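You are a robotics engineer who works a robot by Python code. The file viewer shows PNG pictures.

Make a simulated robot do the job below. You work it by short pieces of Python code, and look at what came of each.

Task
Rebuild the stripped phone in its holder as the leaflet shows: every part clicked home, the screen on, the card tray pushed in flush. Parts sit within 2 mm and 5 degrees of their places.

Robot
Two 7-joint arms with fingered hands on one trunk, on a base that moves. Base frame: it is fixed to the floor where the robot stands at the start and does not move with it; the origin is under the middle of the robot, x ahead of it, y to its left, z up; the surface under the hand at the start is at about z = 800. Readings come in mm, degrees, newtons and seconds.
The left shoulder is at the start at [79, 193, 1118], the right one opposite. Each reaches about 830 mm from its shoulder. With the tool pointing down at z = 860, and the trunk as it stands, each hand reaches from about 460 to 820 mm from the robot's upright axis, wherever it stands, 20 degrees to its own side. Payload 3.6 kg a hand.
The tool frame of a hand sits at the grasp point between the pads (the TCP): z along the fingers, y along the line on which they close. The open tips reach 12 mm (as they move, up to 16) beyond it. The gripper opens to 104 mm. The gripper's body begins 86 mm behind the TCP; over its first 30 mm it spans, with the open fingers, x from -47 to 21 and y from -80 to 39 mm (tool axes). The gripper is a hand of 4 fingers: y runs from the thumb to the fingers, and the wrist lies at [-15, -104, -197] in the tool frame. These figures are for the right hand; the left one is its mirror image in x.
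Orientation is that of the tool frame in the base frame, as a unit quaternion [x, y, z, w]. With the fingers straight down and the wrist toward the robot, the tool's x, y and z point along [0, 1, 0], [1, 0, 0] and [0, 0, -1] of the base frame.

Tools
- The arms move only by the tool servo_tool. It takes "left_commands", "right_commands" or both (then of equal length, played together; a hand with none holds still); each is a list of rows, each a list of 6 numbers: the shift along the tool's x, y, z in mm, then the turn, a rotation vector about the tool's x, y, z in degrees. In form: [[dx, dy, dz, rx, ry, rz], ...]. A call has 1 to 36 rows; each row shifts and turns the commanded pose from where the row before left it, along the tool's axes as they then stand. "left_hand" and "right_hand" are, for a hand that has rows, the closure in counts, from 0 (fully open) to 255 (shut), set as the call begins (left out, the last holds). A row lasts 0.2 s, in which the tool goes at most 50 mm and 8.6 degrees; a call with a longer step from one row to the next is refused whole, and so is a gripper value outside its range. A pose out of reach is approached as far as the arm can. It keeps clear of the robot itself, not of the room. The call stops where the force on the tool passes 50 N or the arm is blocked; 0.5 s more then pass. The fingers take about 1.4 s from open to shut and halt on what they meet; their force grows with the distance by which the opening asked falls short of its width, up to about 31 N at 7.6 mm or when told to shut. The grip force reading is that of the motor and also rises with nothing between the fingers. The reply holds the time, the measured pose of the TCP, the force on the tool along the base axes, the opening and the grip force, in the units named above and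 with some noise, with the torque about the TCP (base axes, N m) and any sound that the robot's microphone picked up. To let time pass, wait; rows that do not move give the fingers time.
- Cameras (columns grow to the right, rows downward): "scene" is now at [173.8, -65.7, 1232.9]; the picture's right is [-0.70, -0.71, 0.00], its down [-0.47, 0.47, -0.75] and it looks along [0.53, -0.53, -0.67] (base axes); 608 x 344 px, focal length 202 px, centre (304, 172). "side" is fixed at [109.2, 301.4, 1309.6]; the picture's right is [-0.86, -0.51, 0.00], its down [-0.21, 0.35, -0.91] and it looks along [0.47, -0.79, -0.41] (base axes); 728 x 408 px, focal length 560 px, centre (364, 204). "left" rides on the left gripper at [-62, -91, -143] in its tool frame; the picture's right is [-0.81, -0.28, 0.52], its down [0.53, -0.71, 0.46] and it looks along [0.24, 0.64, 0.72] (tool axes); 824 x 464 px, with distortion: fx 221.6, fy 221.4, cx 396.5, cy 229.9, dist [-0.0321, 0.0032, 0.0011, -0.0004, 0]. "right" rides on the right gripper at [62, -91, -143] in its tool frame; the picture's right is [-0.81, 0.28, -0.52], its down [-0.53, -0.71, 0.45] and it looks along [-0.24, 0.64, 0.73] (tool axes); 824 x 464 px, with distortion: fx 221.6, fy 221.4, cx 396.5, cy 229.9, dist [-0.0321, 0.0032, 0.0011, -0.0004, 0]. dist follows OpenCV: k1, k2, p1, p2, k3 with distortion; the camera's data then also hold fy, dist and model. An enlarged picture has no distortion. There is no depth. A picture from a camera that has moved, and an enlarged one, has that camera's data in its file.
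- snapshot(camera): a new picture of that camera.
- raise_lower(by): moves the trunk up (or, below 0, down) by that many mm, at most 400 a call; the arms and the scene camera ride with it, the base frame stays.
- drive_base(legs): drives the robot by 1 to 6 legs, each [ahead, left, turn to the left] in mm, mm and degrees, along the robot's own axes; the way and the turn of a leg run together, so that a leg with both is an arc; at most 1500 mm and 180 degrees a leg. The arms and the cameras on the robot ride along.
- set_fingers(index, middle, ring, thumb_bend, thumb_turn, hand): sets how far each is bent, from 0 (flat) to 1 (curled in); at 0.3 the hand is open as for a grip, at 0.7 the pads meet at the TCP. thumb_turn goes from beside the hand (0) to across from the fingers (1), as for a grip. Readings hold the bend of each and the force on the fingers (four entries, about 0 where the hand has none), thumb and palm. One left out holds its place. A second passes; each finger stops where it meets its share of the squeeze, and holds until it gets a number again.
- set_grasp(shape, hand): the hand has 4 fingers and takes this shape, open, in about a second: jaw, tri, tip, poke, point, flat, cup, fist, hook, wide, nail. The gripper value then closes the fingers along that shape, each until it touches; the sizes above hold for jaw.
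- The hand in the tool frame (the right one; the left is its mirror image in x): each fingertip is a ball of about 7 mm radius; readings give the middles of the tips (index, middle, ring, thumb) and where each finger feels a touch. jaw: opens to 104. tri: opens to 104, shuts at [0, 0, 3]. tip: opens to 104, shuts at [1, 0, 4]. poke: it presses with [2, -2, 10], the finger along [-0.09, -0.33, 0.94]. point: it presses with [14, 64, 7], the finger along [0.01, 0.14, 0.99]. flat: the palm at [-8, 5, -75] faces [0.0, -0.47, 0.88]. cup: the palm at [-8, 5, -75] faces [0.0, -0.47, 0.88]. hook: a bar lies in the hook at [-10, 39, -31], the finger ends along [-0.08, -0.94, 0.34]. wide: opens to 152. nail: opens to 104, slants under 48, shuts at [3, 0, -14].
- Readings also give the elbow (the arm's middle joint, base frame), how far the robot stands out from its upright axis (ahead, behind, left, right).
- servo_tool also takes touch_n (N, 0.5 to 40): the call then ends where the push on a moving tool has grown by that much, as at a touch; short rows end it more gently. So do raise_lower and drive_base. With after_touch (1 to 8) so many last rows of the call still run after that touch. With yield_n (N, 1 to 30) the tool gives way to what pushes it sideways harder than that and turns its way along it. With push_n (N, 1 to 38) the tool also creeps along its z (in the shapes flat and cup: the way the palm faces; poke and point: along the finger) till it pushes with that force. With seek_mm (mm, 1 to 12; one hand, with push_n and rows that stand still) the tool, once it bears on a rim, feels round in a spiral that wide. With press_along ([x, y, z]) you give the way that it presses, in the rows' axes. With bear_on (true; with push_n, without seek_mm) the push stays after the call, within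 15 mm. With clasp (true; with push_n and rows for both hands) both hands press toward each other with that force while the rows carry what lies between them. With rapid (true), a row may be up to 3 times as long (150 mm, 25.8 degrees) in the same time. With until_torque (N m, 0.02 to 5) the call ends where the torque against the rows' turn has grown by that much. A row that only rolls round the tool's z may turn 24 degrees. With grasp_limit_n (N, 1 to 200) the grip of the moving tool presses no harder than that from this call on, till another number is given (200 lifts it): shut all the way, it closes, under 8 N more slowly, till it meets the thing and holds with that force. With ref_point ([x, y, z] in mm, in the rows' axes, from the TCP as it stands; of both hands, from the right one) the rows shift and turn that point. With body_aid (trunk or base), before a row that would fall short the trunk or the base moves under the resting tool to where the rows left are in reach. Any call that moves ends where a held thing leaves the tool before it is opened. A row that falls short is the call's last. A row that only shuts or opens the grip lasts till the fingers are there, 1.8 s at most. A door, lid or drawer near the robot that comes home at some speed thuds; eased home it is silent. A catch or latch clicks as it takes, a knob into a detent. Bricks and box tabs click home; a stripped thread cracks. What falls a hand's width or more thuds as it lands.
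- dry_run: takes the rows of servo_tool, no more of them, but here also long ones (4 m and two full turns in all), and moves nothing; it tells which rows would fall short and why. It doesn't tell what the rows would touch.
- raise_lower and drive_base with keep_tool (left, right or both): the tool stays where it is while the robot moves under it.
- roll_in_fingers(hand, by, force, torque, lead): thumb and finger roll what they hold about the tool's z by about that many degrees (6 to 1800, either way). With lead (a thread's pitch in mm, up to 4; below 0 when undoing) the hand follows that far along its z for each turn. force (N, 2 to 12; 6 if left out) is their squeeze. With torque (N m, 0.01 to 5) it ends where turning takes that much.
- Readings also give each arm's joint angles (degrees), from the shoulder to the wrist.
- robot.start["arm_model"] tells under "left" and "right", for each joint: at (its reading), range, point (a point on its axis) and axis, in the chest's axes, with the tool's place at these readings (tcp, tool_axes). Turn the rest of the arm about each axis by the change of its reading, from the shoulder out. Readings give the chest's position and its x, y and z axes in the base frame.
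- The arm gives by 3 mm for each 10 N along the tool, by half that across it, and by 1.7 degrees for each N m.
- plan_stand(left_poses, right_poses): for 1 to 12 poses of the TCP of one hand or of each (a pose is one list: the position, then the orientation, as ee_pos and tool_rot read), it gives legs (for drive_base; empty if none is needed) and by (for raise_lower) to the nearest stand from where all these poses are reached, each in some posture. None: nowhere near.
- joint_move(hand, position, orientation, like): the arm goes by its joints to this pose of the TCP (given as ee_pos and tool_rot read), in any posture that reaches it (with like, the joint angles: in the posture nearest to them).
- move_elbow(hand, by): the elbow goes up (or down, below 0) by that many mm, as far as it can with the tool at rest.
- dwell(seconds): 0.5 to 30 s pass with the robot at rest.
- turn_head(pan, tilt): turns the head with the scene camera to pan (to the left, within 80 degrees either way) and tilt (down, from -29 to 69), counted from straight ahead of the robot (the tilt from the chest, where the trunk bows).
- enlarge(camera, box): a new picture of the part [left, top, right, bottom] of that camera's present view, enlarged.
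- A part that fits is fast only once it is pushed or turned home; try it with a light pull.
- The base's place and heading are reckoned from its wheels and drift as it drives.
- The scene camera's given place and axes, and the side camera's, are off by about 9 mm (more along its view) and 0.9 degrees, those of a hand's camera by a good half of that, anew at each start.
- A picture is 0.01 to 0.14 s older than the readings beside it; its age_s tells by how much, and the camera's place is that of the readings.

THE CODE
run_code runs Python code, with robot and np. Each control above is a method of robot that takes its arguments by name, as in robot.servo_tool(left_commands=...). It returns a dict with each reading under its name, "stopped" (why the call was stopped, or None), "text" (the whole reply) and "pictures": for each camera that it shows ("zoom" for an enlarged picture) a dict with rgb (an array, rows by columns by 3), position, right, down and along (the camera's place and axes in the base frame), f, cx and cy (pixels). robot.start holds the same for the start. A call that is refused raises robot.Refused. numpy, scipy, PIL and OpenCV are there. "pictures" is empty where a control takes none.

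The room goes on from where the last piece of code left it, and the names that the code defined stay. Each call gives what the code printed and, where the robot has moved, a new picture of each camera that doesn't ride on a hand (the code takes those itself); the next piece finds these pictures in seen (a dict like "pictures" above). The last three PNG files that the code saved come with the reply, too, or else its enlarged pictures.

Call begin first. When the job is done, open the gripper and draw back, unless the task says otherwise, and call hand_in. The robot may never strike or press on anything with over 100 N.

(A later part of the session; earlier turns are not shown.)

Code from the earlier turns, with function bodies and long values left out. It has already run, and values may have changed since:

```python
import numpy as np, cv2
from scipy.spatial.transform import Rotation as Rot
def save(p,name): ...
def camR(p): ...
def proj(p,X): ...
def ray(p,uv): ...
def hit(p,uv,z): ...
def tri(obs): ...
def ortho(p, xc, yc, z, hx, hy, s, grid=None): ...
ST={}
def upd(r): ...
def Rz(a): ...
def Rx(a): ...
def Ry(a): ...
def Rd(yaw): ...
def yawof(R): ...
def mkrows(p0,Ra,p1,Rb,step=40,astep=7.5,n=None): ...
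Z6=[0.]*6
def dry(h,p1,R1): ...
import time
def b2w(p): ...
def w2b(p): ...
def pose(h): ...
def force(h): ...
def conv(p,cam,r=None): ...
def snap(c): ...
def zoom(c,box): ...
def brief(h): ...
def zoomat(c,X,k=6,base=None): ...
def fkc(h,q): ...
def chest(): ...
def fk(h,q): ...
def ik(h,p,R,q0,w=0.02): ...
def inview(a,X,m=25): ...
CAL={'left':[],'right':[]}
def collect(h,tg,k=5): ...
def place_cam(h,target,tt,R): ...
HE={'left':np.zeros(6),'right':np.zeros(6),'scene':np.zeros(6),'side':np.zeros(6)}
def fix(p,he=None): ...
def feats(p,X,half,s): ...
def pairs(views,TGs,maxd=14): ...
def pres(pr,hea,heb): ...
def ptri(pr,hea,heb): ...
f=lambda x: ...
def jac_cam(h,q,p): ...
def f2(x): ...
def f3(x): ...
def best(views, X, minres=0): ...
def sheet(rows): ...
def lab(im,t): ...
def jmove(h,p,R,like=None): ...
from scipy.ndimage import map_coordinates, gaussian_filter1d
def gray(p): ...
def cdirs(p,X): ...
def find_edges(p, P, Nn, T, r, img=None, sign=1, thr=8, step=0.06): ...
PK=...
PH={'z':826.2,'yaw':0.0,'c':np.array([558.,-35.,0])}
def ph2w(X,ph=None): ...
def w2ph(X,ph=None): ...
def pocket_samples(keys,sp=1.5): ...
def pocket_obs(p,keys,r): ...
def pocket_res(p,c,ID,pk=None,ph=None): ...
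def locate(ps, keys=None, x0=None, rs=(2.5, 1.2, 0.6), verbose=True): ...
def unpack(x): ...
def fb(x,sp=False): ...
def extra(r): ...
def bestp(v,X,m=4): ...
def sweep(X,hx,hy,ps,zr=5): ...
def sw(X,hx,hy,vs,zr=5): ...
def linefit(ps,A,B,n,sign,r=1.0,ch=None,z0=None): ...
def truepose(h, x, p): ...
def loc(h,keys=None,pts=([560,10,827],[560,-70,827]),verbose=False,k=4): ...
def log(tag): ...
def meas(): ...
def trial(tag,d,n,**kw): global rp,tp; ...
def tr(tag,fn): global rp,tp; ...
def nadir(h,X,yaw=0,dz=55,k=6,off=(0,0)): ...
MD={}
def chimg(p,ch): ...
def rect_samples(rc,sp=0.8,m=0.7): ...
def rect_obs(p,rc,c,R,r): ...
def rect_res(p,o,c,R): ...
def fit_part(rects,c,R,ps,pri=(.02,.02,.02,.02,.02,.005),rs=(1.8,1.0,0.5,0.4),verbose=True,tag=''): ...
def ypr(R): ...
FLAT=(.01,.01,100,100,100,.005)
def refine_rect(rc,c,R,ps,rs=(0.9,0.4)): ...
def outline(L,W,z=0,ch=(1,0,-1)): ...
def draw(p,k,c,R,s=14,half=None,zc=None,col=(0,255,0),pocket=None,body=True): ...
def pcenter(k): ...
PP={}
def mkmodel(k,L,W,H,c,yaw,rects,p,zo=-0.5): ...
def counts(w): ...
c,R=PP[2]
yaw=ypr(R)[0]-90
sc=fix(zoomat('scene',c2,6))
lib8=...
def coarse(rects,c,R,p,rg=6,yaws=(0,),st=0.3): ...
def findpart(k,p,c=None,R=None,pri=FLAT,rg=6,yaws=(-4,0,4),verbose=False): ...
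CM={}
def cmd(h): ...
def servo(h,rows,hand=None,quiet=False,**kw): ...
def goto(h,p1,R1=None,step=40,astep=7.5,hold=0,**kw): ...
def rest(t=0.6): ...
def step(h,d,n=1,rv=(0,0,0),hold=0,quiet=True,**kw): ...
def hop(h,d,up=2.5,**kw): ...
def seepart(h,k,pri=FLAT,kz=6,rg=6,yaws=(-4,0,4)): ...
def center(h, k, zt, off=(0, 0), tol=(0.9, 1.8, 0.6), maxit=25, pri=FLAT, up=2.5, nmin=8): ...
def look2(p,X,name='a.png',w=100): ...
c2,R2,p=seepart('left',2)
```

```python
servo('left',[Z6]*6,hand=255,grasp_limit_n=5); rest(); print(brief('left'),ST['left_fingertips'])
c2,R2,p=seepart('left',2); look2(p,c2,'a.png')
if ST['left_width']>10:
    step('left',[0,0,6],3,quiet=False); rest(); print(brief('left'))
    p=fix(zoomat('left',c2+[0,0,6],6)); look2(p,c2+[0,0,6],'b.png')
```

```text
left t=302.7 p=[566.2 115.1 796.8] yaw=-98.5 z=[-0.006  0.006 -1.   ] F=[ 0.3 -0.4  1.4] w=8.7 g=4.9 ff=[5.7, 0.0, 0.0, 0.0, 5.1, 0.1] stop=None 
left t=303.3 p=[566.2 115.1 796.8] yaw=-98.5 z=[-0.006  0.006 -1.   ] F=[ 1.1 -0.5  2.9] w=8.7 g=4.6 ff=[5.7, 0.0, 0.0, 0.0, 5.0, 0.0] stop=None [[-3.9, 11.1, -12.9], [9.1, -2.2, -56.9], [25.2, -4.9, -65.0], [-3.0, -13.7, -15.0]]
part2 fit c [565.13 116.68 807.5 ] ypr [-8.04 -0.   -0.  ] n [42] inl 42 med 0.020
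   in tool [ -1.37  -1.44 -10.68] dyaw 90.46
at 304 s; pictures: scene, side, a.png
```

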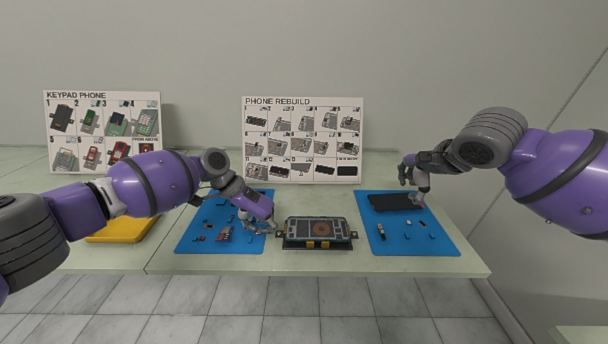

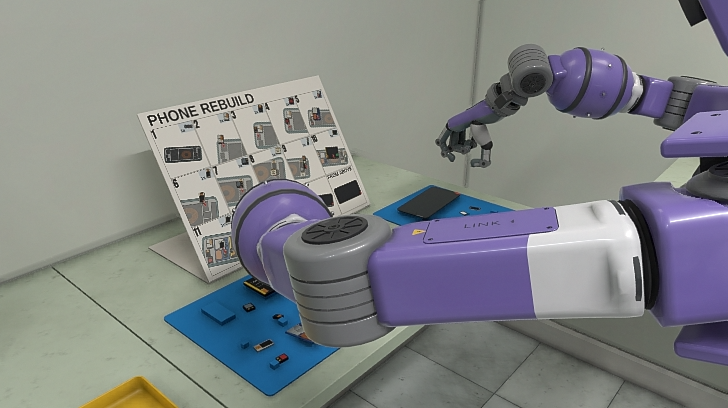

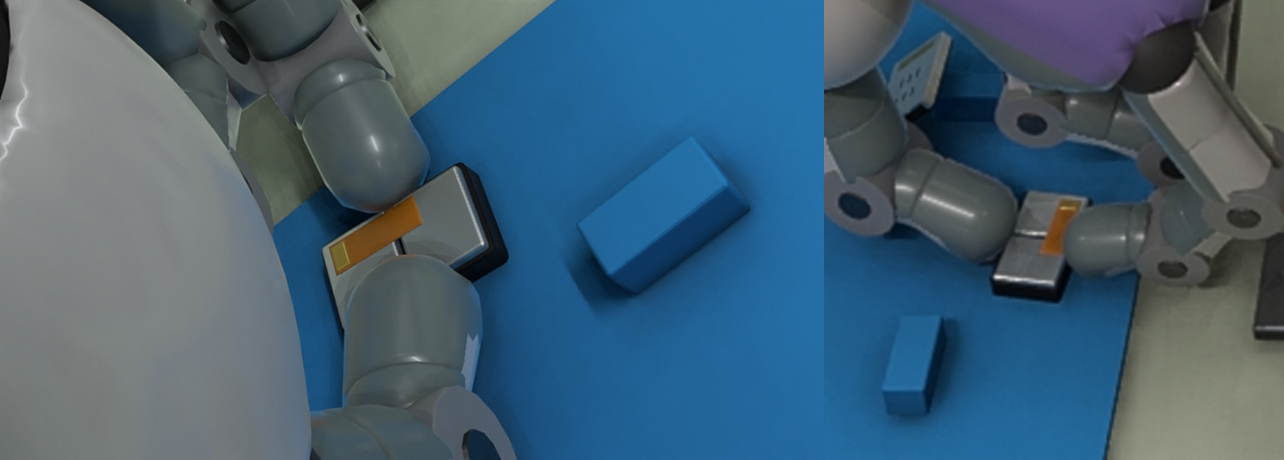

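```python
tp,tR=pose('left'); GR={}; GR['left']=(tR.T@(c2-tp),tR.T@R2)
def held(h): tp,tR=pose(h); return tp+tR@GR[h][0],tR@GR[h][1]
step('left',[0,0,8],4,quiet=False); rest(); print(brief('left'))
c,R=held('left'); p=fix(zoomat('left',c,6)); c3,R3,n=findpart(2,p,c,R,verbose=True); tp,tR=pose('left'); print(tR.T@(c3-tp),GR['left'][0])
look2(p,c3)
```

```text
left t=305.0 p=[566.4 116.2 803.2] yaw=-98.5 z=[-0.006  0.006 -1.   ] F=[-0.  -0.3  0.8] w=8.2 g=5.2 ff=[4.6, 0.0, 0.0, 0.0, 4.6, 0.0] stop=None 
left t=305.6 p=[566.5 116.2 803.2] yaw=-98.5 z=[-0.006  0.006 -1.   ] F=[-0.5  0.2 -0.4] w=8.2 g=4.9 ff=[4.7, 0.1, 0.0, 0.0, 4.4, 0.1] stop=None
part2 fit c [566.12 116.45 813.9 ] ypr [-9.3 -0.  -0. ] n [42] inl 37 med 0.027
[ -0.505  -0.259 -10.696] [ -1.371  -1.443 -10.684]
at 306 s; pictures: scene, side, a.png
```

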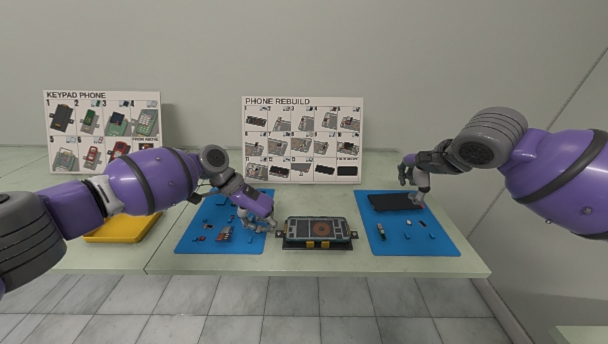

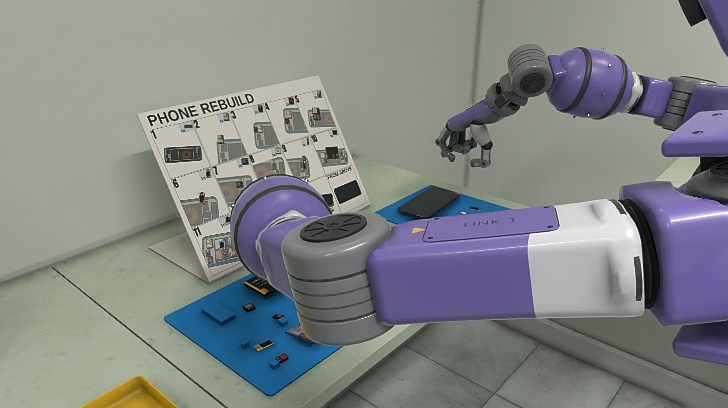

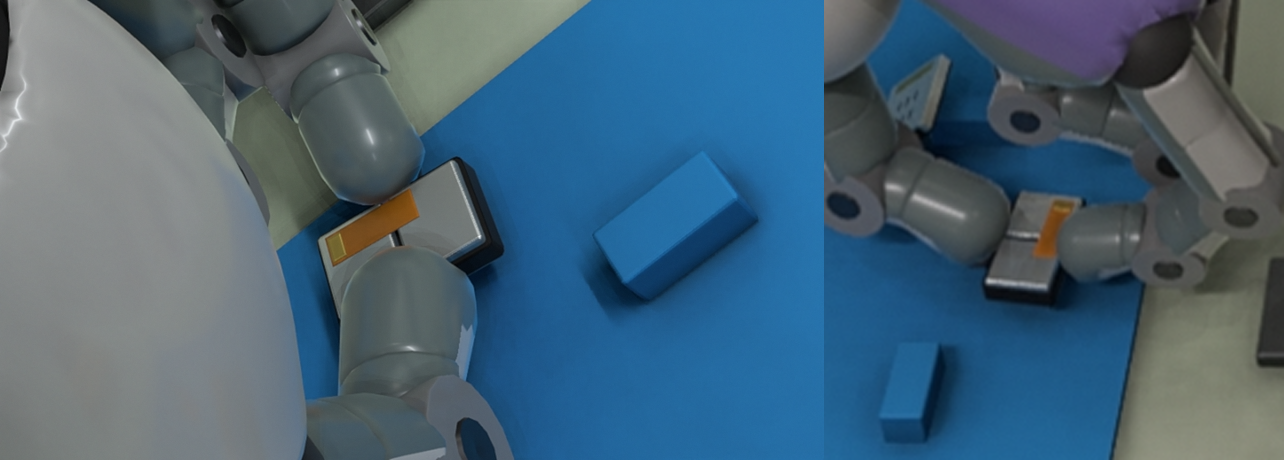

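```python
GR['left']=(tR.T@(c3-tp),tR.T@R3)
def carry(h,c,R,**kw):
    g,G=GR[h]; tR=R@G.T; return goto(h,np.asarray(c,float)-tR@g,tR,**kw)
step('left',[0,0,45],3)
Rp=Rz(PH['yaw']); tc=pcenter(2)
carry('left',[tc[0],tc[1],858],Rp,step=25)
goto('right',[560,-130,930],Rd(0),quiet=True)
goto('right',[541,-105,872],Rd(0),quiet=True)
carry('left',[tc[0],tc[1],842],Rp,step=8); rest()
FREE=list(PK)
def view(h,X,keys=None,extra_pts=(),k2=3):
    a=snap(h); z=zoomat(h,X,6,a); ps=[z]+[zoomat(h,Y,k2,a) for Y in extra_pts]
    x=locate(ps,keys or FREE,verbose=True)
    q=fix(z,HE[h]+x); q['true']=truepose(h,x,z); return q
c,R=held('left')
pl=view('left',c,extra_pts=[[550,-10,827]]); pr=view('right',c,extra_pts=[[555,-20,827]])
save(np.hstack([pl['rgb'],pr['rgb']]),'a.png')
```

```text
left t=307.9 p=[578.7  26.4 845.8] yaw=-89.9 z=[-0.009  0.007 -1.   ] F=[ 0.2  0.3 -0.2] w=8.2 g=5.2 ff=[4.5, 0.1, 0.0, 0.0, 4.5, 0.1] stop=None 
left t=310.6 p=[579.2  27.  831.5] yaw=-89.5 z=[-0.007  0.009 -1.   ] F=[-0.4  0.3  0.2] w=8.2 g=4.8 ff=[4.5, 0.0, 0.0, 0.1, 4.4, 0.1] stop=None 
locate left n 408 inl 403 med 0.028 dW [-0.2    0.26  -0.334] rot [-0.023  0.041  0.066]
locate right n 387 inl 383 med 0.013 dW [ 0.416  0.902 -0.085] rot [-0.022 -0.057 -0.092]
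at 311 s; pictures: scene, side, a.png
```

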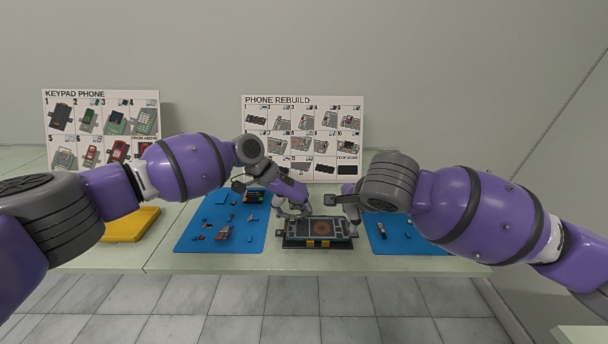

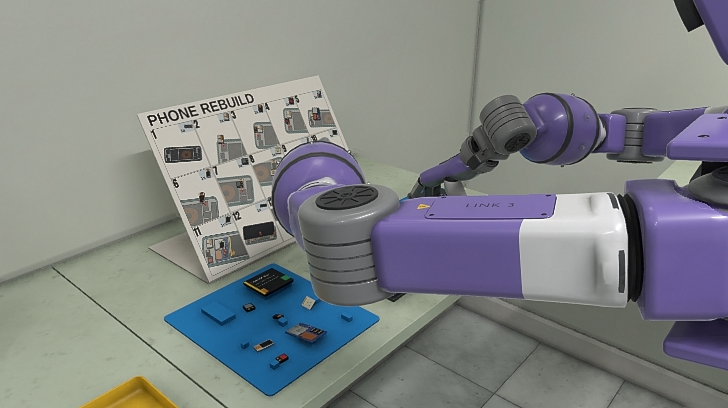

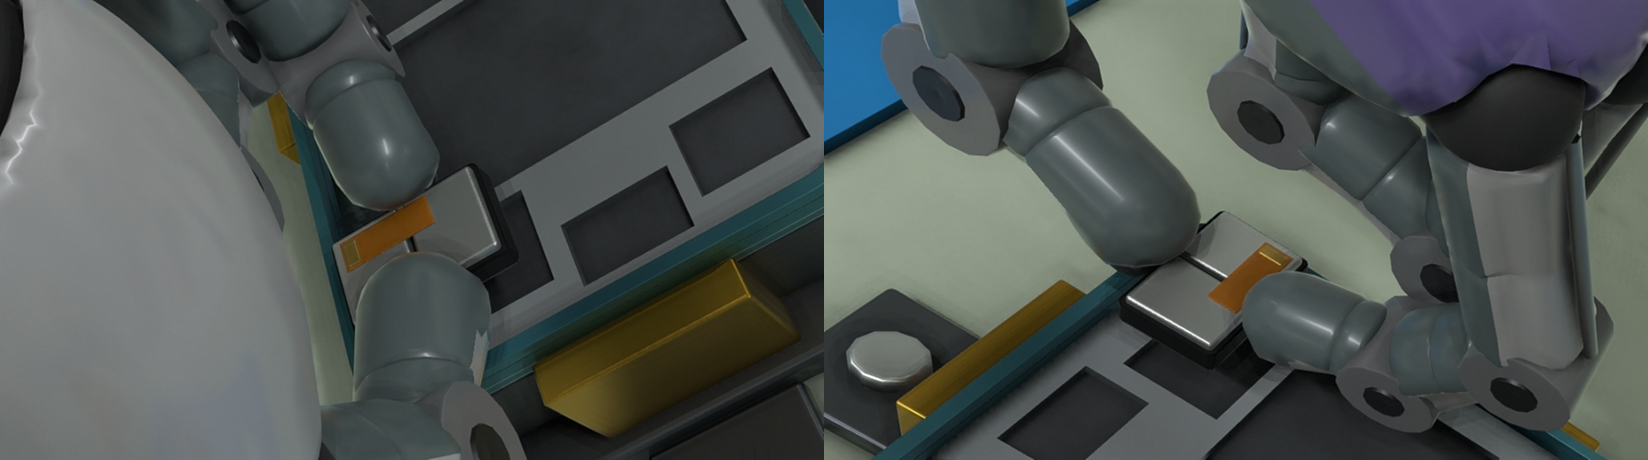

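```python
def stereo(k,ps,c,R,rg=3,verbose=True,pri=(.02,.02,.02,.01,.01,.005)):
    cs=[coarse(MD[k]['rects'],c,R,p,rg)[0] for p in ps]
    X,err=tri([(p,proj(p,x)) for p,x in zip(ps,cs)])
    if verbose: print('ray miss',err)
    return fit_part(MD[k]['rects'],X,R,ps,pri=pri,rs=(0.8,0.5,0.4),verbose=verbose,tag=f'part{k}')
c,R=held('left')
c3,R3,n=stereo(2,[pl,pr],c,R)
tp,tR=pl['true']; GR['left']=(tR.T@(c3-tp),tR.T@R3); print(GR['left'][0], pcenter(2))
save(np.hstack([draw(p,2,c3,R3,s=16,pocket=2) for p in(pl,pr)]),'a.png')
```

```text
ray miss [0.02, 0.02]
part2 fit c [576.94  28.91 843.2 ] ypr [ 0.83 -2.21 -0.79] n [42, 34] inl 74 med 0.016
[ -1.923  -1.883 -11.945] [577.855  27.072 826.963]
at 311 s; pictures: a.png
```

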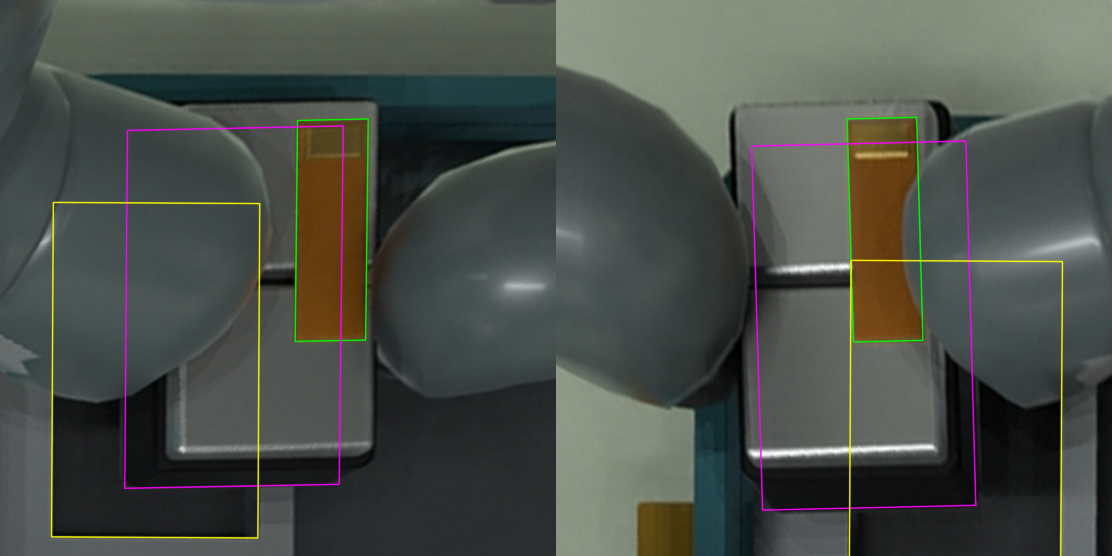

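```python
lib9=r'''
OTHER={'left':'right','right':'left'}
XL={'left':np.zeros(6),'right':np.zeros(6)}
LOCPT={'left':None,'right':None}
def qview(h,X,keys=None,pt=None,verbose=False):
    a=snap(h); z=zoomat(h,X,6,a); ps=[z]
    pt=pt if pt is not None else LOCPT[h]
    if pt is not None: ps.append(zoomat(h,pt,3.5,a))
    x=locate(ps,keys or FREE,verbose=verbose)
    q=fix(z,HE[h]+x); q['true']=truepose(h,x,z); q['x']=x; return q
def measure_held(h,k,verbose=False):
    rest(0.5); c,R=held(h); ps=[qview(h,c),qview(OTHER[h],c)]
    tp,tR=ps[0]['true']; c=tp+tR@GR[h][0]; R=tR@GR[h][1]
    c2,R2,n=stereo(k,ps,c,R,rg=2,verbose=verbose)
    GR[h]=(tR.T@(c2-tp),tR.T@R2); return c2,R2,n,ps
def align(h,k,target,Rt,tol=(0.25,0.25,0.8),maxit=30,up=2.0,zlo=None):
    # target: wanted centre of the part's body (mid height)
    for it in range(maxit):
        c,R,n,ps=measure_held(h,k); cb=c-R[:,2]*MD[k]['H']/2
        e=np.asarray(target)-cb; ff=ST[h+'_finger forces']; dr=np.degrees(Rot.from_matrix(Rt@R.T).as_rotvec())
        print(f' {it}:n{n} e{np.round(e,2)} r{np.round(dr,1)} ff{ff[0]},{ff[4]} g{np.round(GR[h][0],2)}')
        if n<12: print('LOST'); return None
        if (np.abs(e)<tol).all() and abs(dr[2])<0.6: print('ok'); return c,R,ps
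        tp,tR=ps[0]['true']; want=tp+e
        if abs(dr[2])>0.35: goto(h,want+[0,0,2],Rz(dr[2])@pose(h)[1],quiet=True)
        hop(h,want-cmd(h),up)
    print('not aligned'); return c,R,ps
'''
open('lib9.py','w').write(lib9); exec(lib9)
LOCPT['left']=[545,0,827]; LOCPT['right']=[555,-10,827]
carry('left',[tc[0],tc[1],840],Rp,step=8)
step('left',[0,0,-6],6,touch_n=1.5,quiet=False)
c,R,n,ps=measure_held('left',2,True); print(brief('left'))
save(np.hstack([p['rgb'] for p in ps]),'a.png')
```

```text
left t=311.9 p=[578.8  23.6 828.6] yaw=-90.7 z=[-0.044  0.016 -0.999] F=[ 0.5  0.4 -0.2] w=8.2 g=5.2 ff=[4.6, 0.0, 0.0, 0.0, 4.5, 0.0] stop=None 
left t=313.8 p=[579.1  24.4 823.5] yaw=-90.5 z=[-0.04   0.019 -0.999] F=[ 0.9 -1.2  1. ] w=8.2 g=4.8 ff=[4.6, 0.0, 0.1, 0.0, 5.0, 0.0] stop=stopped in row 6 (left hand): the force on the tool changed by as much as w 
ray miss [0.07, 0.07]
part2 fit c [577.09  26.55 835.07] ypr [-0.31 -0.46 -0.02] n [42, 35] inl 74 med 0.016
left t=314.3 p=[579.1  24.4 823.5] yaw=-90.5 z=[-0.04   0.019 -0.999] F=[-0.6 -0.2 -0.6] w=8.2 g=5.0 ff=[4.7, 0.0, 0.0, 0.0, 5.1, 0.0] stop=None
at 314 s; pictures: scene, side, a.png
```

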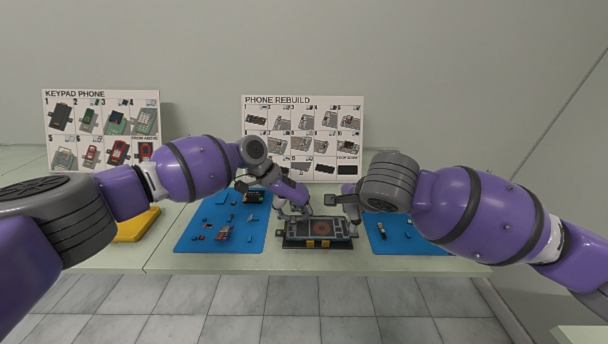

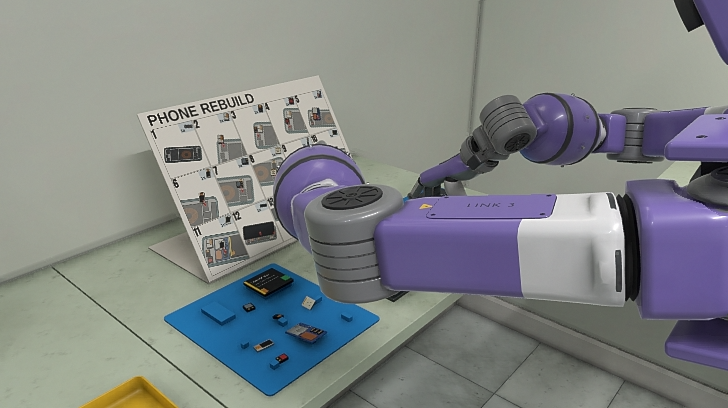

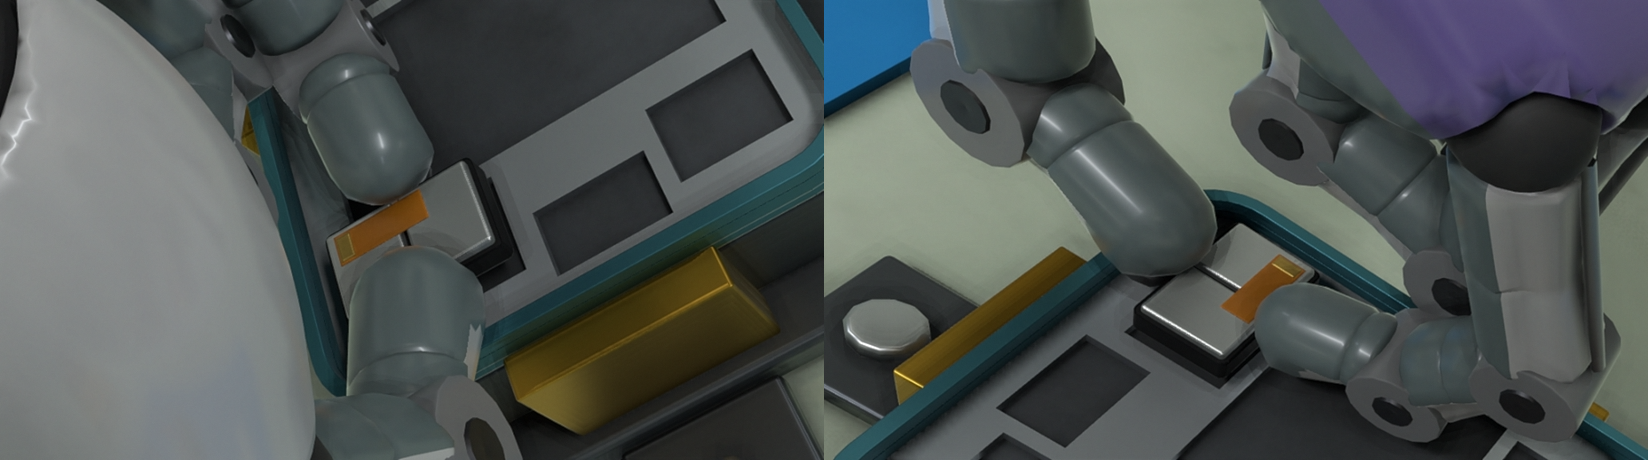

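```python
tt=time.time()
res=align('left',2,[tc[0],tc[1],833.5],Rp,tol=(0.25,0.25,1.3),maxit=30)
print(time.time()-tt)
if res: save(np.hstack([draw(p,2,res[0],res[1],s=16,pocket=2) for p in res[2]]),'a.png')
```

```text
0:n74 e[0.73 0.5  0.74] r[-0.1  0.5 -0. ] ff4.6,5.0 g[ -2.72  -1.78 -12.25]
 1:n74 e[-0.45 -0.74  0.63] r[ 0.2  0.6 -0.1] ff4.7,5.0 g[ -2.69  -0.44 -10.77]
 2:n76 e[-0.49 -3.02  1.02] r[10.9  8.   3.5] ff4.3,4.7 g[-1.74 -2.93 -9.97]
 3:n78 e[ 1.11 -0.16 -0.37] r[ 8.6  9.3 -0.7] ff5.6,6.1 g[ -2.08  -2.62 -10.9 ]
 4:n77 e[-0.01 -0.22  1.65] r[8.1 9.5 0. ] ff5.6,6.3 g[ -2.64  -1.47 -10.19]
 5:n73 e[ 0.42 -0.19  1.04] r[-1.5 10.2 -0. ] ff5.0,4.9 g[-3.08 -1.57 -8.4 ]
 6:n74 e[-0.23 -0.62 -1.25] r[ 1.9 10.  -1.4] ff4.5,4.5 g[ -3.2   -0.74 -10.33]
 7:n75 e[ 0.03 -1.01 -0.22] r[ 4.7  9.6 -1.3] ff4.5,4.5 g[-3.16 -1.95 -8.26]
 8:n74 e[-0.   -0.31 -2.1 ] r[4.8 9.7 0.1] ff4.5,4.5 g[-4.93 -1.84 -9.42]
 9:n74 e[-1.23 -0.4  -0.57] r[4.7 9.8 0.1] ff4.5,4.5 g[-3.6  -2.39 -9.45]
 10:n75 e[-0.23 -0.4  -0.49] r[4.8 9.7 0.1] ff4.4,4.5 g[-3.66 -1.99 -9.96]
 11:n74 e[-0.15 -0.2   0.82] r[4.7 9.7 0.2] ff4.4,4.5 g[-2.09 -2.83 -9.92]
ok
82.9899034500122
at 331 s; pictures: scene, side, a.png
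```

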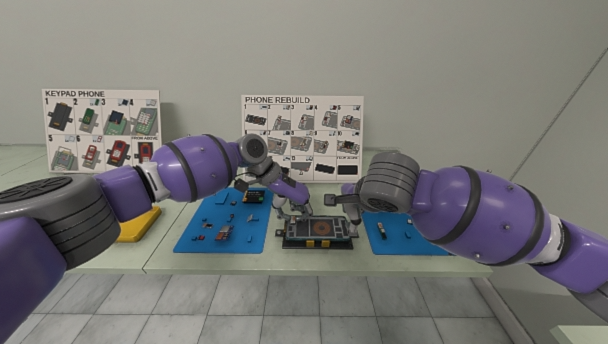

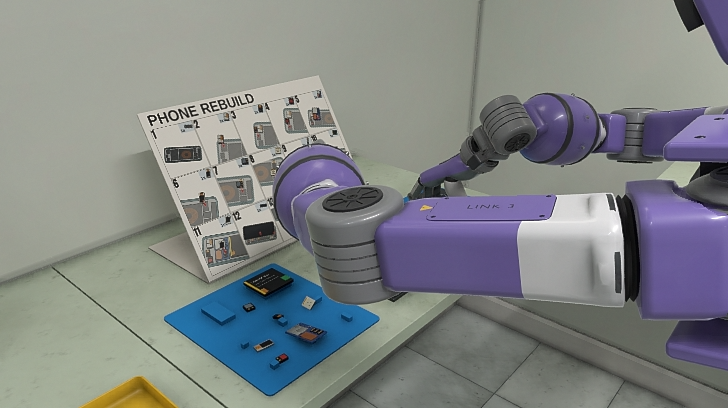

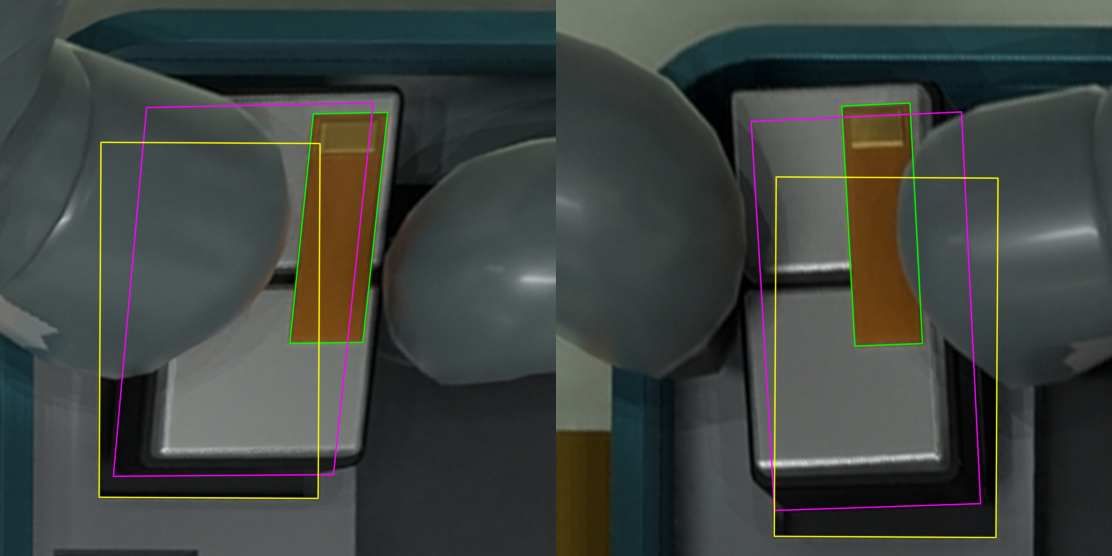

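```python
for h in('left','right'):
    O=np.array([d['full']['tR'].T@(d['full']['position']-d['full']['tp']) for d in CAL[h]]); print(h,O.mean(0),O.std(0)); print(O[:6])
    A=Rot.from_matrix([camR(d['full'])@d['full']['tR'] for d in CAL[h]]); m=A.mean(); print(np.degrees((A*m.inv()).as_rotvec()).std(0))
for i in range(3):
    rest(0.5); a=snap('left'); print(a['tR'].T@(a['position']-a['tp']),a['tp'])
```

```text
left [ -62.053  -91.464 -142.224] [0.868 0.99  0.884]
[[ -61.929  -90.865 -141.8  ]
 [ -62.046  -90.945 -142.8  ]
 [ -63.058  -89.317 -142.338]
 [ -62.683  -90.774 -140.787]
 [ -62.564  -92.486 -143.194]
 [ -61.516  -93.242 -141.817]]
[0.094 0.071 0.075]
right [  62.12   -90.852 -143.34 ] [0.956 0.929 0.741]
[[  61.274  -90.449 -143.436]
 [  61.509  -91.67  -143.336]
 [  63.114  -91.175 -144.409]
 [  60.463  -91.717 -144.101]
 [  60.649  -91.244 -144.655]
 [  63.028  -90.409 -142.719]]
[0.083 0.073 0.115]
[ -60.742  -92.01  -142.566] [579.506  25.229 825.4  ]
[ -60.742  -92.01  -142.566] [579.506  25.229 825.4  ]
[ -60.742  -92.01  -142.566] [579.506  25.229 825.4  ]
at 332 s; pictures: scene, side
```

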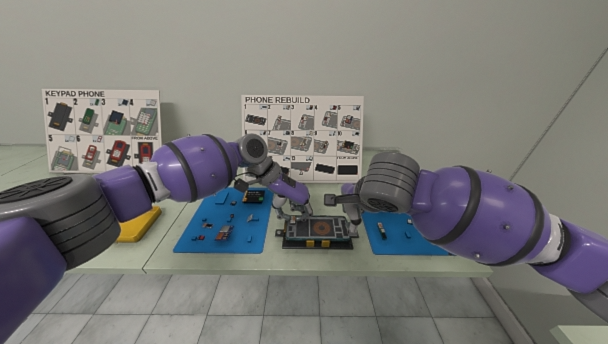

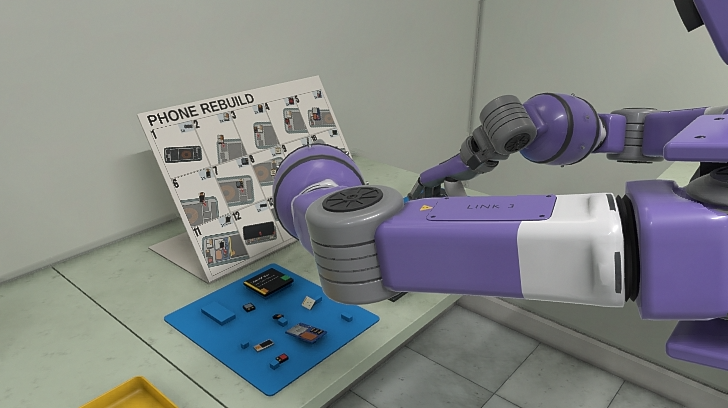

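```python
CT={}
for h in('left','right'):
    A=Rot.from_matrix([camR(d['full'])@d['full']['tR'] for d in CAL[h]]).mean().as_matrix()
    CT[h]=(np.array([-62.0 if h=='left' else 62.0,-91.1,-142.8]),A)
def toolfromcam(h,q):
    # q: corrected picture -> TCP pose
    Rn=Rot.from_rotvec(np.radians(HE[h][3:])).as_matrix().T@camR(q)
    pn=q['position']-Rn.T@HE[h][:3]
    tR=Rn.T@CT[h][1]; return pn-tR@CT[h][0],tR
def truepose(h,x,p): return toolfromcam(h,fix(p,HE[h]+x))
step('left',[0,0,4],2)
def meas():
    rest(0.5); a=snap('left'); ps=[zoomat('left',[545,0,827],3.5,a)]; x=locate(ps,verbose=False); return truepose('left',x,ps[0])[0],pose('left')[0]
tp,rp=meas(); t0=tp
for d in([0.3,0,0],[0.3,0,0],[-0.3,0,0],[-0.3,0,0],[0,0.3,0],[0,0.1,0],[0,-0.1,0],[0,-0.3,0],[0,0,0.5],[0,0,-0.5],[0,0,3],[0,0,-3]):
    trial('',d,1)
save(np.zeros((8,8,3)),'n.png')
```

```text
[0.3, 0, 0] dtrue [ 0.   -1.07  0.9 ] dread [ 0.11 -0.59  1.5 ] t-r [ 0.53  0.42 -0.92] abs [ 0.   -1.07  0.9 ]
 [0.3, 0, 0] dtrue [-0.03 -0.02 -0.06] dread [ 0.   0.  -0.1] t-r [ 0.5   0.41 -0.88] abs [-0.02 -1.08  0.84]
 [-0.3, 0, 0] dtrue [0.01 0.05 0.01] dread [-0.02  0.1   0.  ] t-r [ 0.53  0.36 -0.87] abs [-0.02 -1.03  0.85]
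 [-0.3, 0, 0] dtrue [ 0.02 -0.01  0.01] dread [0.  0.  0.1] t-r [ 0.54  0.35 -0.96] abs [-0.   -1.04  0.86]
 [0, 0.3, 0] dtrue [-0.06  1.04 -0.01] dread [ 0.5  0.6 -0.7] t-r [-0.01  0.79 -0.27] abs [-0.06 -0.    0.85]
 [0, 0.1, 0] dtrue [0.05 0.01 0.04] dread [0. 0. 0.] t-r [ 0.04  0.8  -0.22] abs [-0.01  0.01  0.9 ]
 [0, -0.1, 0] dtrue [-0. -0. -0.] dread [0. 0. 0.] t-r [ 0.03  0.8  -0.23] abs [-0.01  0.01  0.89]
 [0, -0.3, 0] dtrue [-0.01 -0.01  0.02] dread [0. 0. 0.] t-r [ 0.02  0.79 -0.21] abs [-0.02 -0.    0.91]
 [0, 0, 0.5] dtrue [0.03 0.   1.  ] dread [1.1 0.1 1. ] t-r [-1.05  0.69 -0.21] abs [0.01 0.   1.91]
 [0, 0, -0.5] dtrue [-0.04  0.02 -1.08] dread [-0.82  0.05 -1.4 ] t-r [-0.26  0.66  0.11] abs [-0.03  0.02  0.83]
 [0, 0, 3] dtrue [0.05 0.03 3.16] dread [-0.46  0.83  4.  ] t-r [ 0.24 -0.14 -0.73] abs [0.01 0.05 3.99]
 [0, 0, -3] dtrue [-0.03 -0.04 -3.17] dread [-0.68 -0.74 -4.3 ] t-r [0.89 0.55 0.4 ] abs [-0.01  0.01  0.82]
at 344 s; pictures: scene, side, n.png
```

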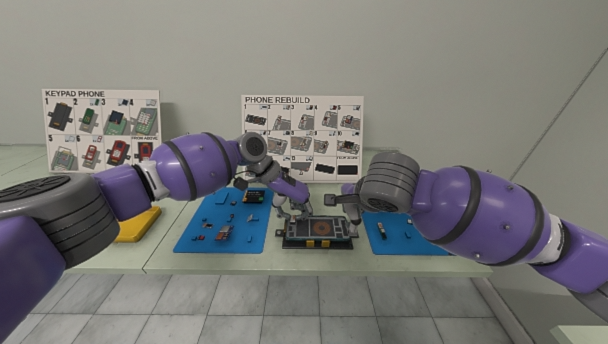

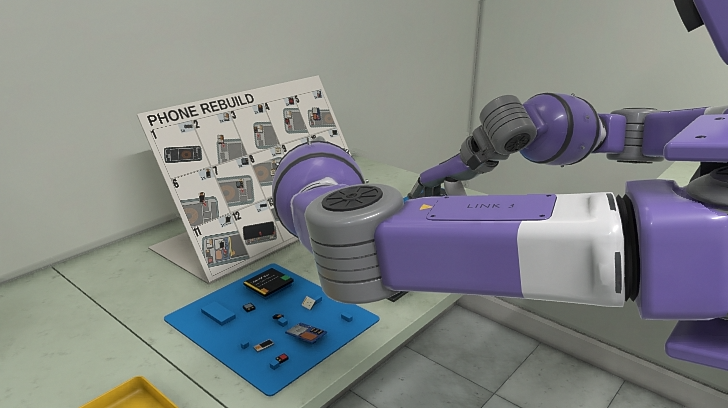

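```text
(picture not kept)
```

```python
def meas2():
    rest(0.5); a=snap('left'); ps=[zoomat('left',[545,0,827],3.5,a)]; x=locate(ps,verbose=False); return truepose('left',x,ps[0])
t0,Rt0=meas2(); acc=np.zeros(3)
for rv in [[0.15,0,0]]*5+[[-0.75,0,0]]+[[0,0.3,0]]*4+[[0,-1.2,0]]+[[0,0,0.2]]*3+[[0,0,-0.6]]:
    step('left',[0,0,0],1,rv=rv); acc+=rv; t,Rt=meas2()
    print(acc,'pos',np.round(t-t0,2),'rot',np.round(np.degrees(Rot.from_matrix(Rt@Rt0.T).as_rotvec()),2))
print(t0,t0/1.055)
save(np.zeros((8,8,3)),'n.png')
```

```text
[0.15 0.   0.  ] pos [0.01 0.01 0.99] rot [-0.01  0.01 -0.  ]
[0.3 0.  0. ] pos [ 0.06  0.21 -0.02] rot [0.49 0.01 0.  ]
[0.45 0.   0.  ] pos [ 0.01  0.18 -0.06] rot [ 0.49  0.01 -0.  ]
[0.6 0.  0. ] pos [-0.01 -0.8  -0.11] rot [0.49 0.01 0.  ]
[0.75 0.   0.  ] pos [ 0.05 -0.65 -0.03] rot [0.99 0.   0.01]
[0. 0. 0.] pos [-0.13 -0.12 -0.15] rot [-0.03  0.04 -0.  ]
[0.  0.3 0. ] pos [-0.12 -0.12 -0.07] rot [-0.02  0.49  0.03]
[0.  0.6 0. ] pos [-0.36 -0.26 -0.14] rot [-0.01  0.51 -0.  ]
[0.  0.9 0. ] pos [-0.57 -0.24 -0.12] rot [-0.01  1.02  0.  ]
[0.  1.2 0. ] pos [-0.56 -0.31 -0.09] rot [-0.01  1.01 -0.  ]
[0. 0. 0.] pos [-0.19 -0.32  1.  ] rot [-0.    0.   -0.01]
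[0.  0.  0.2] pos [-0.22 -0.24  0.89] rot [-0.  0.  0.]
[0.  0.  0.4] pos [-0.23 -0.33  0.87] rot [-0.02 -0.01  0.49]
[0.  0.  0.6] pos [-0.22 -0.29  0.85] rot [-0.03  0.    0.5 ]
[0. 0. 0.] pos [ 0.3  -0.14  0.89] rot [-0.03  0.02 -0.  ]
[580.715  25.94  829.091] [550.441  24.587 785.868]
at 358 s; pictures: scene, side, n.png
```

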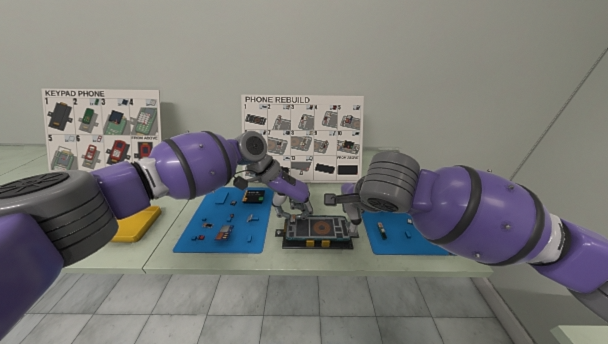

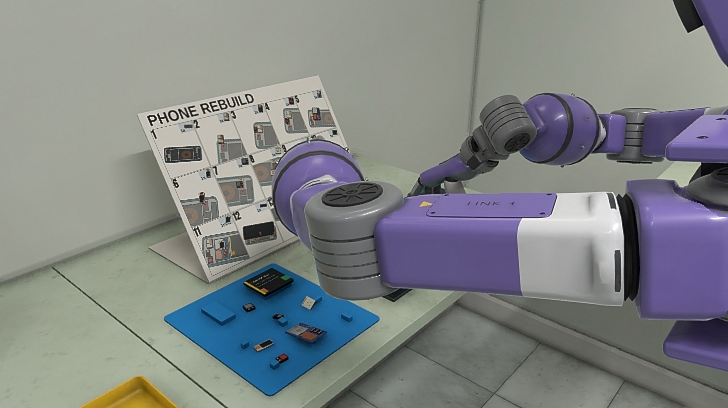

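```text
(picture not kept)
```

```python
lib10=r'''
PIV=23.0
def turn_about(h,rv,d=(0,0,0),piv=None,n=None,**kw):
    # turn by rv (W axes, degrees) about a point piv above the TCP, and shift by d
    R=pose(h)[1]; dR=Rot.from_rotvec(np.radians(rv)).as_matrix(); a=-R[:,2]*(PIV if piv is None else piv)
    sh=np.array(d,float)+a-dR@a
    return servo(h,mkrows([0,0,0],R,sh,dR@R,10,4,n),quiet=True,**kw)
def align(h,k,target,Rt,tol=(0.13,0.13,0.7),maxit=12,maxtilt=4.0,level=True,meas=None):
    for it in range(maxit):
        c,R,n,ps=(meas or measure_held)(h,k); cb=c-R[:,2]*MD[k]['H']/2
        e=np.asarray(target)-cb; ff=ST[h+'_finger forces']; dr=np.degrees(Rot.from_matrix(Rt@R.T).as_rotvec())
        print(f' {it}:n{n} e{np.round(e,2)} r{np.round(dr,1)} ff{ff[0]},{ff[4]} g{np.round(GR[h][0],2)}')
        if n<12: print('LOST'); return None
        if (np.abs(e)<tol).all() and abs(dr[2])<0.45 and np.abs(dr[:2]).max()<maxtilt+1: print('ok'); return c,R,ps
        tp,tR=ps[0]['true']; arm=cb-(tp-tR[:,2]*PIV)
        rv=np.zeros(3)
        if abs(dr[2])>0.33: rv[2]=np.round(dr[2]*2)/2
        big=np.abs(dr[:2]).max()>maxtilt+1
        best=None
        for a in np.arange(-16,16.1,.5):
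            for b in np.arange(-16,16.1,.5):
                left=dr[:2]-[a,b]
                if np.abs(left).max()>maxtilt: continue
                s=Rot.from_rotvec(np.radians([a,b,rv[2]])).apply(arm)-arm
                d=np.round(e-s); res=e-s-d
                cost=(res[:2]**2).sum()/0.06**2+(left**2).sum()/2.5**2+(a*a+b*b)/9
                if best is None or cost<best[0]: best=(cost,a,b,d)
        rv[:2]=best[1:3]; d=best[3]
        if abs(e[2])<tol[2] and np.abs(rv).max()<3: d[2]=0
        if not(np.any(rv) or np.any(d)): print('best'); return c,R,ps
        turn_about(h,rv,d)
    print('not aligned'); return c,R,ps
'''
open('lib10.py','w').write(lib10); exec(lib10)
res=align('left',2,[tc[0],tc[1],836.0],Rp,maxit=8)
save(np.hstack([draw(p,2,res[0],res[1],s=16,pocket=2) for p in res[2]]),'a.png')
```

```text
0:n74 e[-0.53 -0.23 -1.98] r[ 4.8 10.3  0.1] ff4.5,4.5 g[ -3.55  -1.74 -10.02]
 1:n74 e[ 0.71 -0.94 -0.25] r[ 1.8  0.6 -0. ] ff4.5,4.4 g[-3.56 -1.74 -9.93]
 2:n74 e[ 0.06  0.01 -0.38] r[ 1.7 -0.2  0. ] ff4.5,4.5 g[-3.54 -1.77 -9.9 ]
ok
at 361 s; pictures: scene, side, a.png
```

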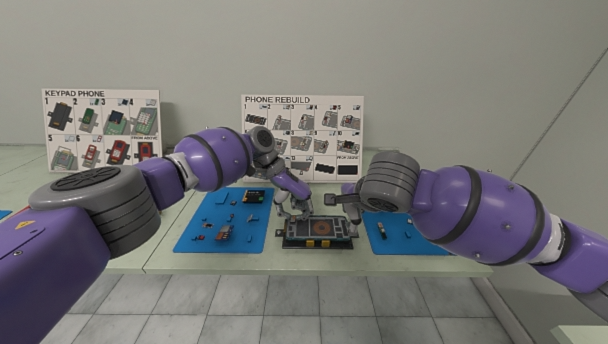

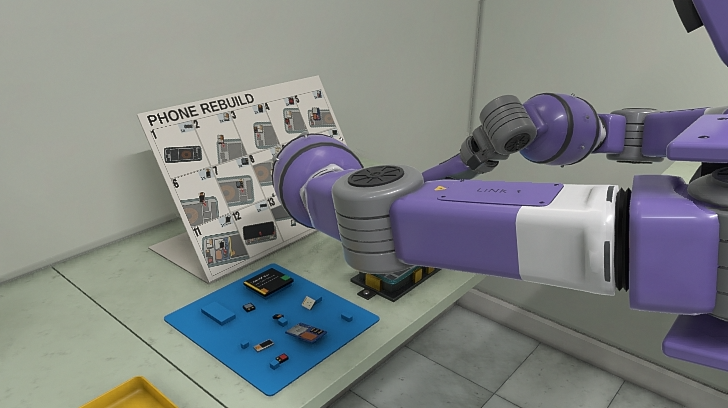

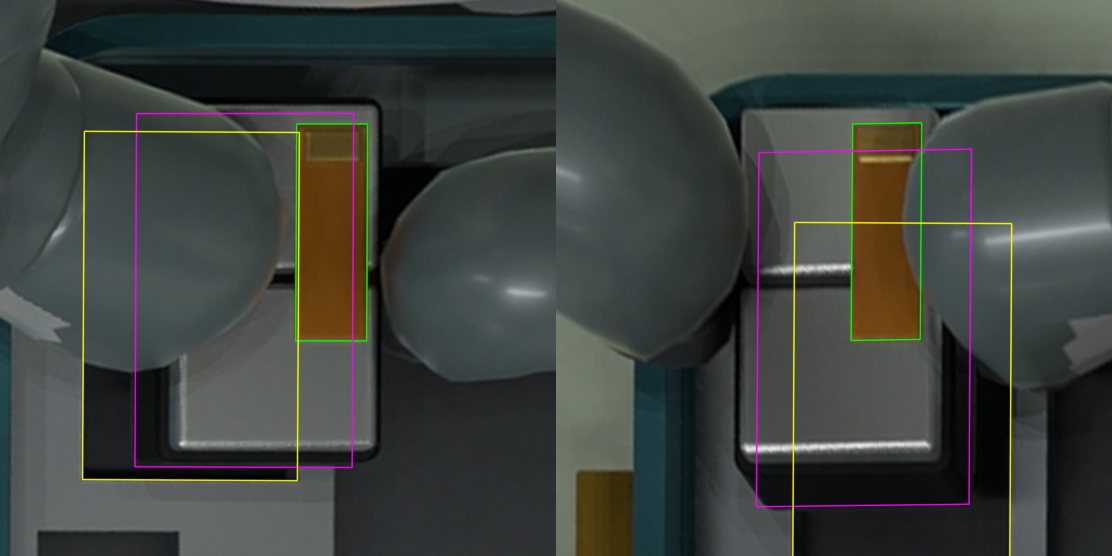

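```python
def lower(h,nmax,thr=0.5):
    rest(0.5); f0=np.array(ST[h+'_finger forces'])[[0,4]]; F0=force(h)
    for i in range(nmax):
        step(h,[0,0,-1],1); rest(0.5); f=np.array(ST[h+'_finger forces'])[[0,4]]; F=force(h)
        print(f'  -{i+1}: ff{f} Fz{F[2]:.1f}',end=';')
        if np.abs(f-f0).max()>thr or F[2]-F0[2]>1.5: print(' touch'); return i+1
    print(); return None
lower('left',5,0.35)
c,R,n,ps=measure_held('left',2,True); print(c-R[:,2]*2.3-tc)
save(np.hstack([p['rgb'] for p in ps]),'a.png')
```

```text
-1: ff[4.6 4.5] Fz0.1;  -2: ff[4.4 4.5] Fz0.8;  -3: ff[4.6 4.5] Fz-0.8;  -4: ff[4.5 4.5] Fz0.5;  -5: ff[4.5 4.7] Fz-0.3;
ray miss [0.12, 0.12]
part2 fit c [577.69  25.61 832.65] ypr [ 0.02 -0.01 -1.59] n [42, 35] inl 74 med 0.013
[-0.165 -1.529  3.392]
at 367 s; pictures: scene, side, a.png
```

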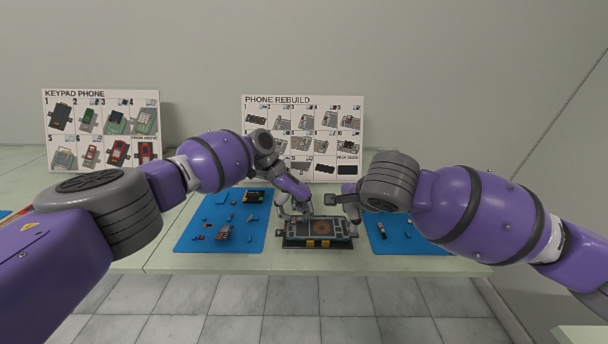

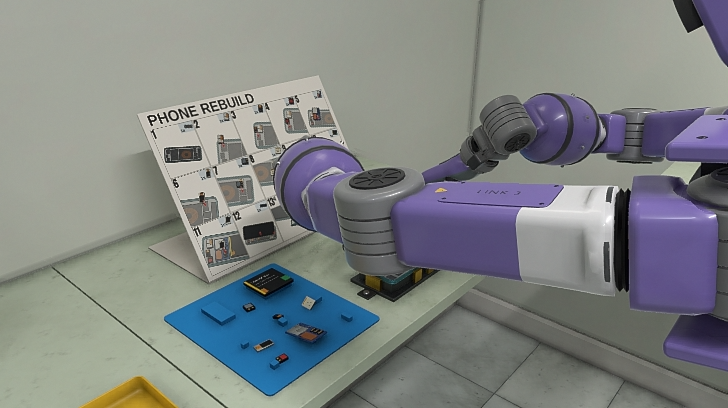

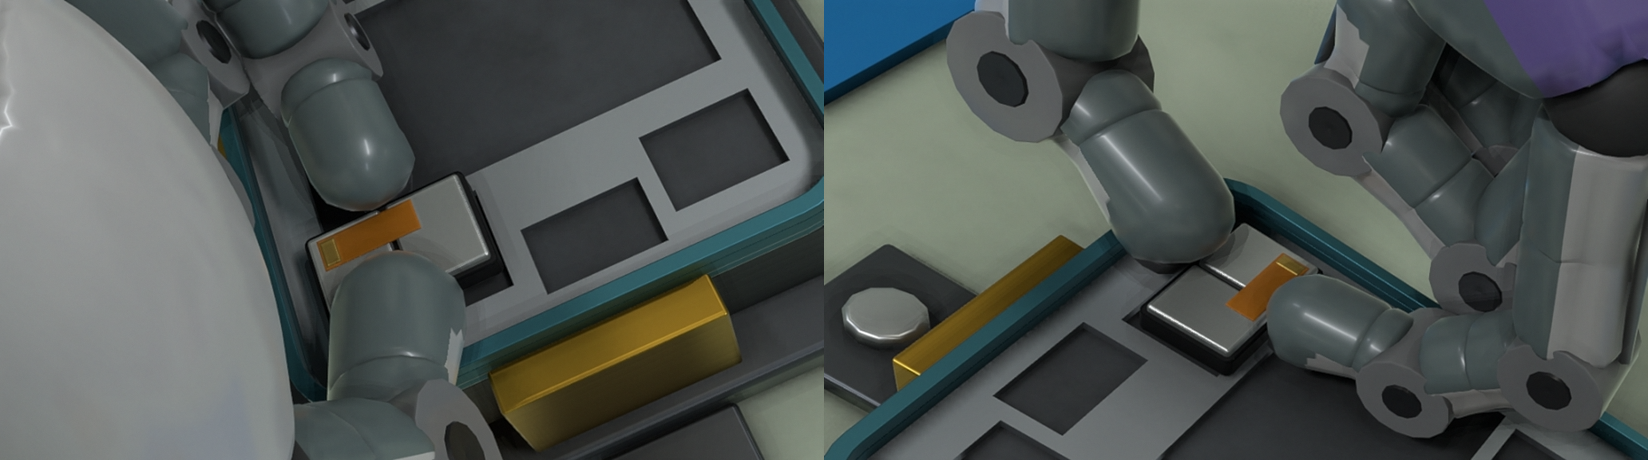

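```python
res=align('left',2,[tc[0],tc[1],830.9],Rp,maxit=6,tol=(0.13,0.13,0.8))
save(np.hstack([draw(p,2,res[0],res[1],s=16,pocket=2) for p in res[2]]),'a.png')
```

```text
0:n74 e[0.14 1.52 0.53] r[ 1.5  0.  -0.4] ff4.5,4.8 g[-3.58 -1.73 -9.88]
 1:n75 e[-0.25  0.62  0.38] r[-2.   1.8 -1.3] ff5.2,6.1 g[-3.29 -1.4  -9.98]
 2:n73 e[-0.3  -0.7  -0.32] r[0.1 0.7 0.1] ff4.9,6.5 g[-3.24 -1.32 -9.75]
 3:n74 e[-0.57  0.03 -0.28] r[-0.4  0.2  3.9] ff5.1,5.0 g[-2.8  -1.51 -9.7 ]
 4:n73 e[-0.6  -0.2  -0.41] r[-1.7 -0.6  1.6] ff5.7,8.4 g[-2.66 -1.01 -9.86]
 5:n73 e[-0.21 -0.15 -0.1 ] r[-2.7  1.7  0.5] ff5.9,10.7 g[-2.64 -0.98 -9.97]
not aligned
at 374 s; pictures: scene, side, a.png
```

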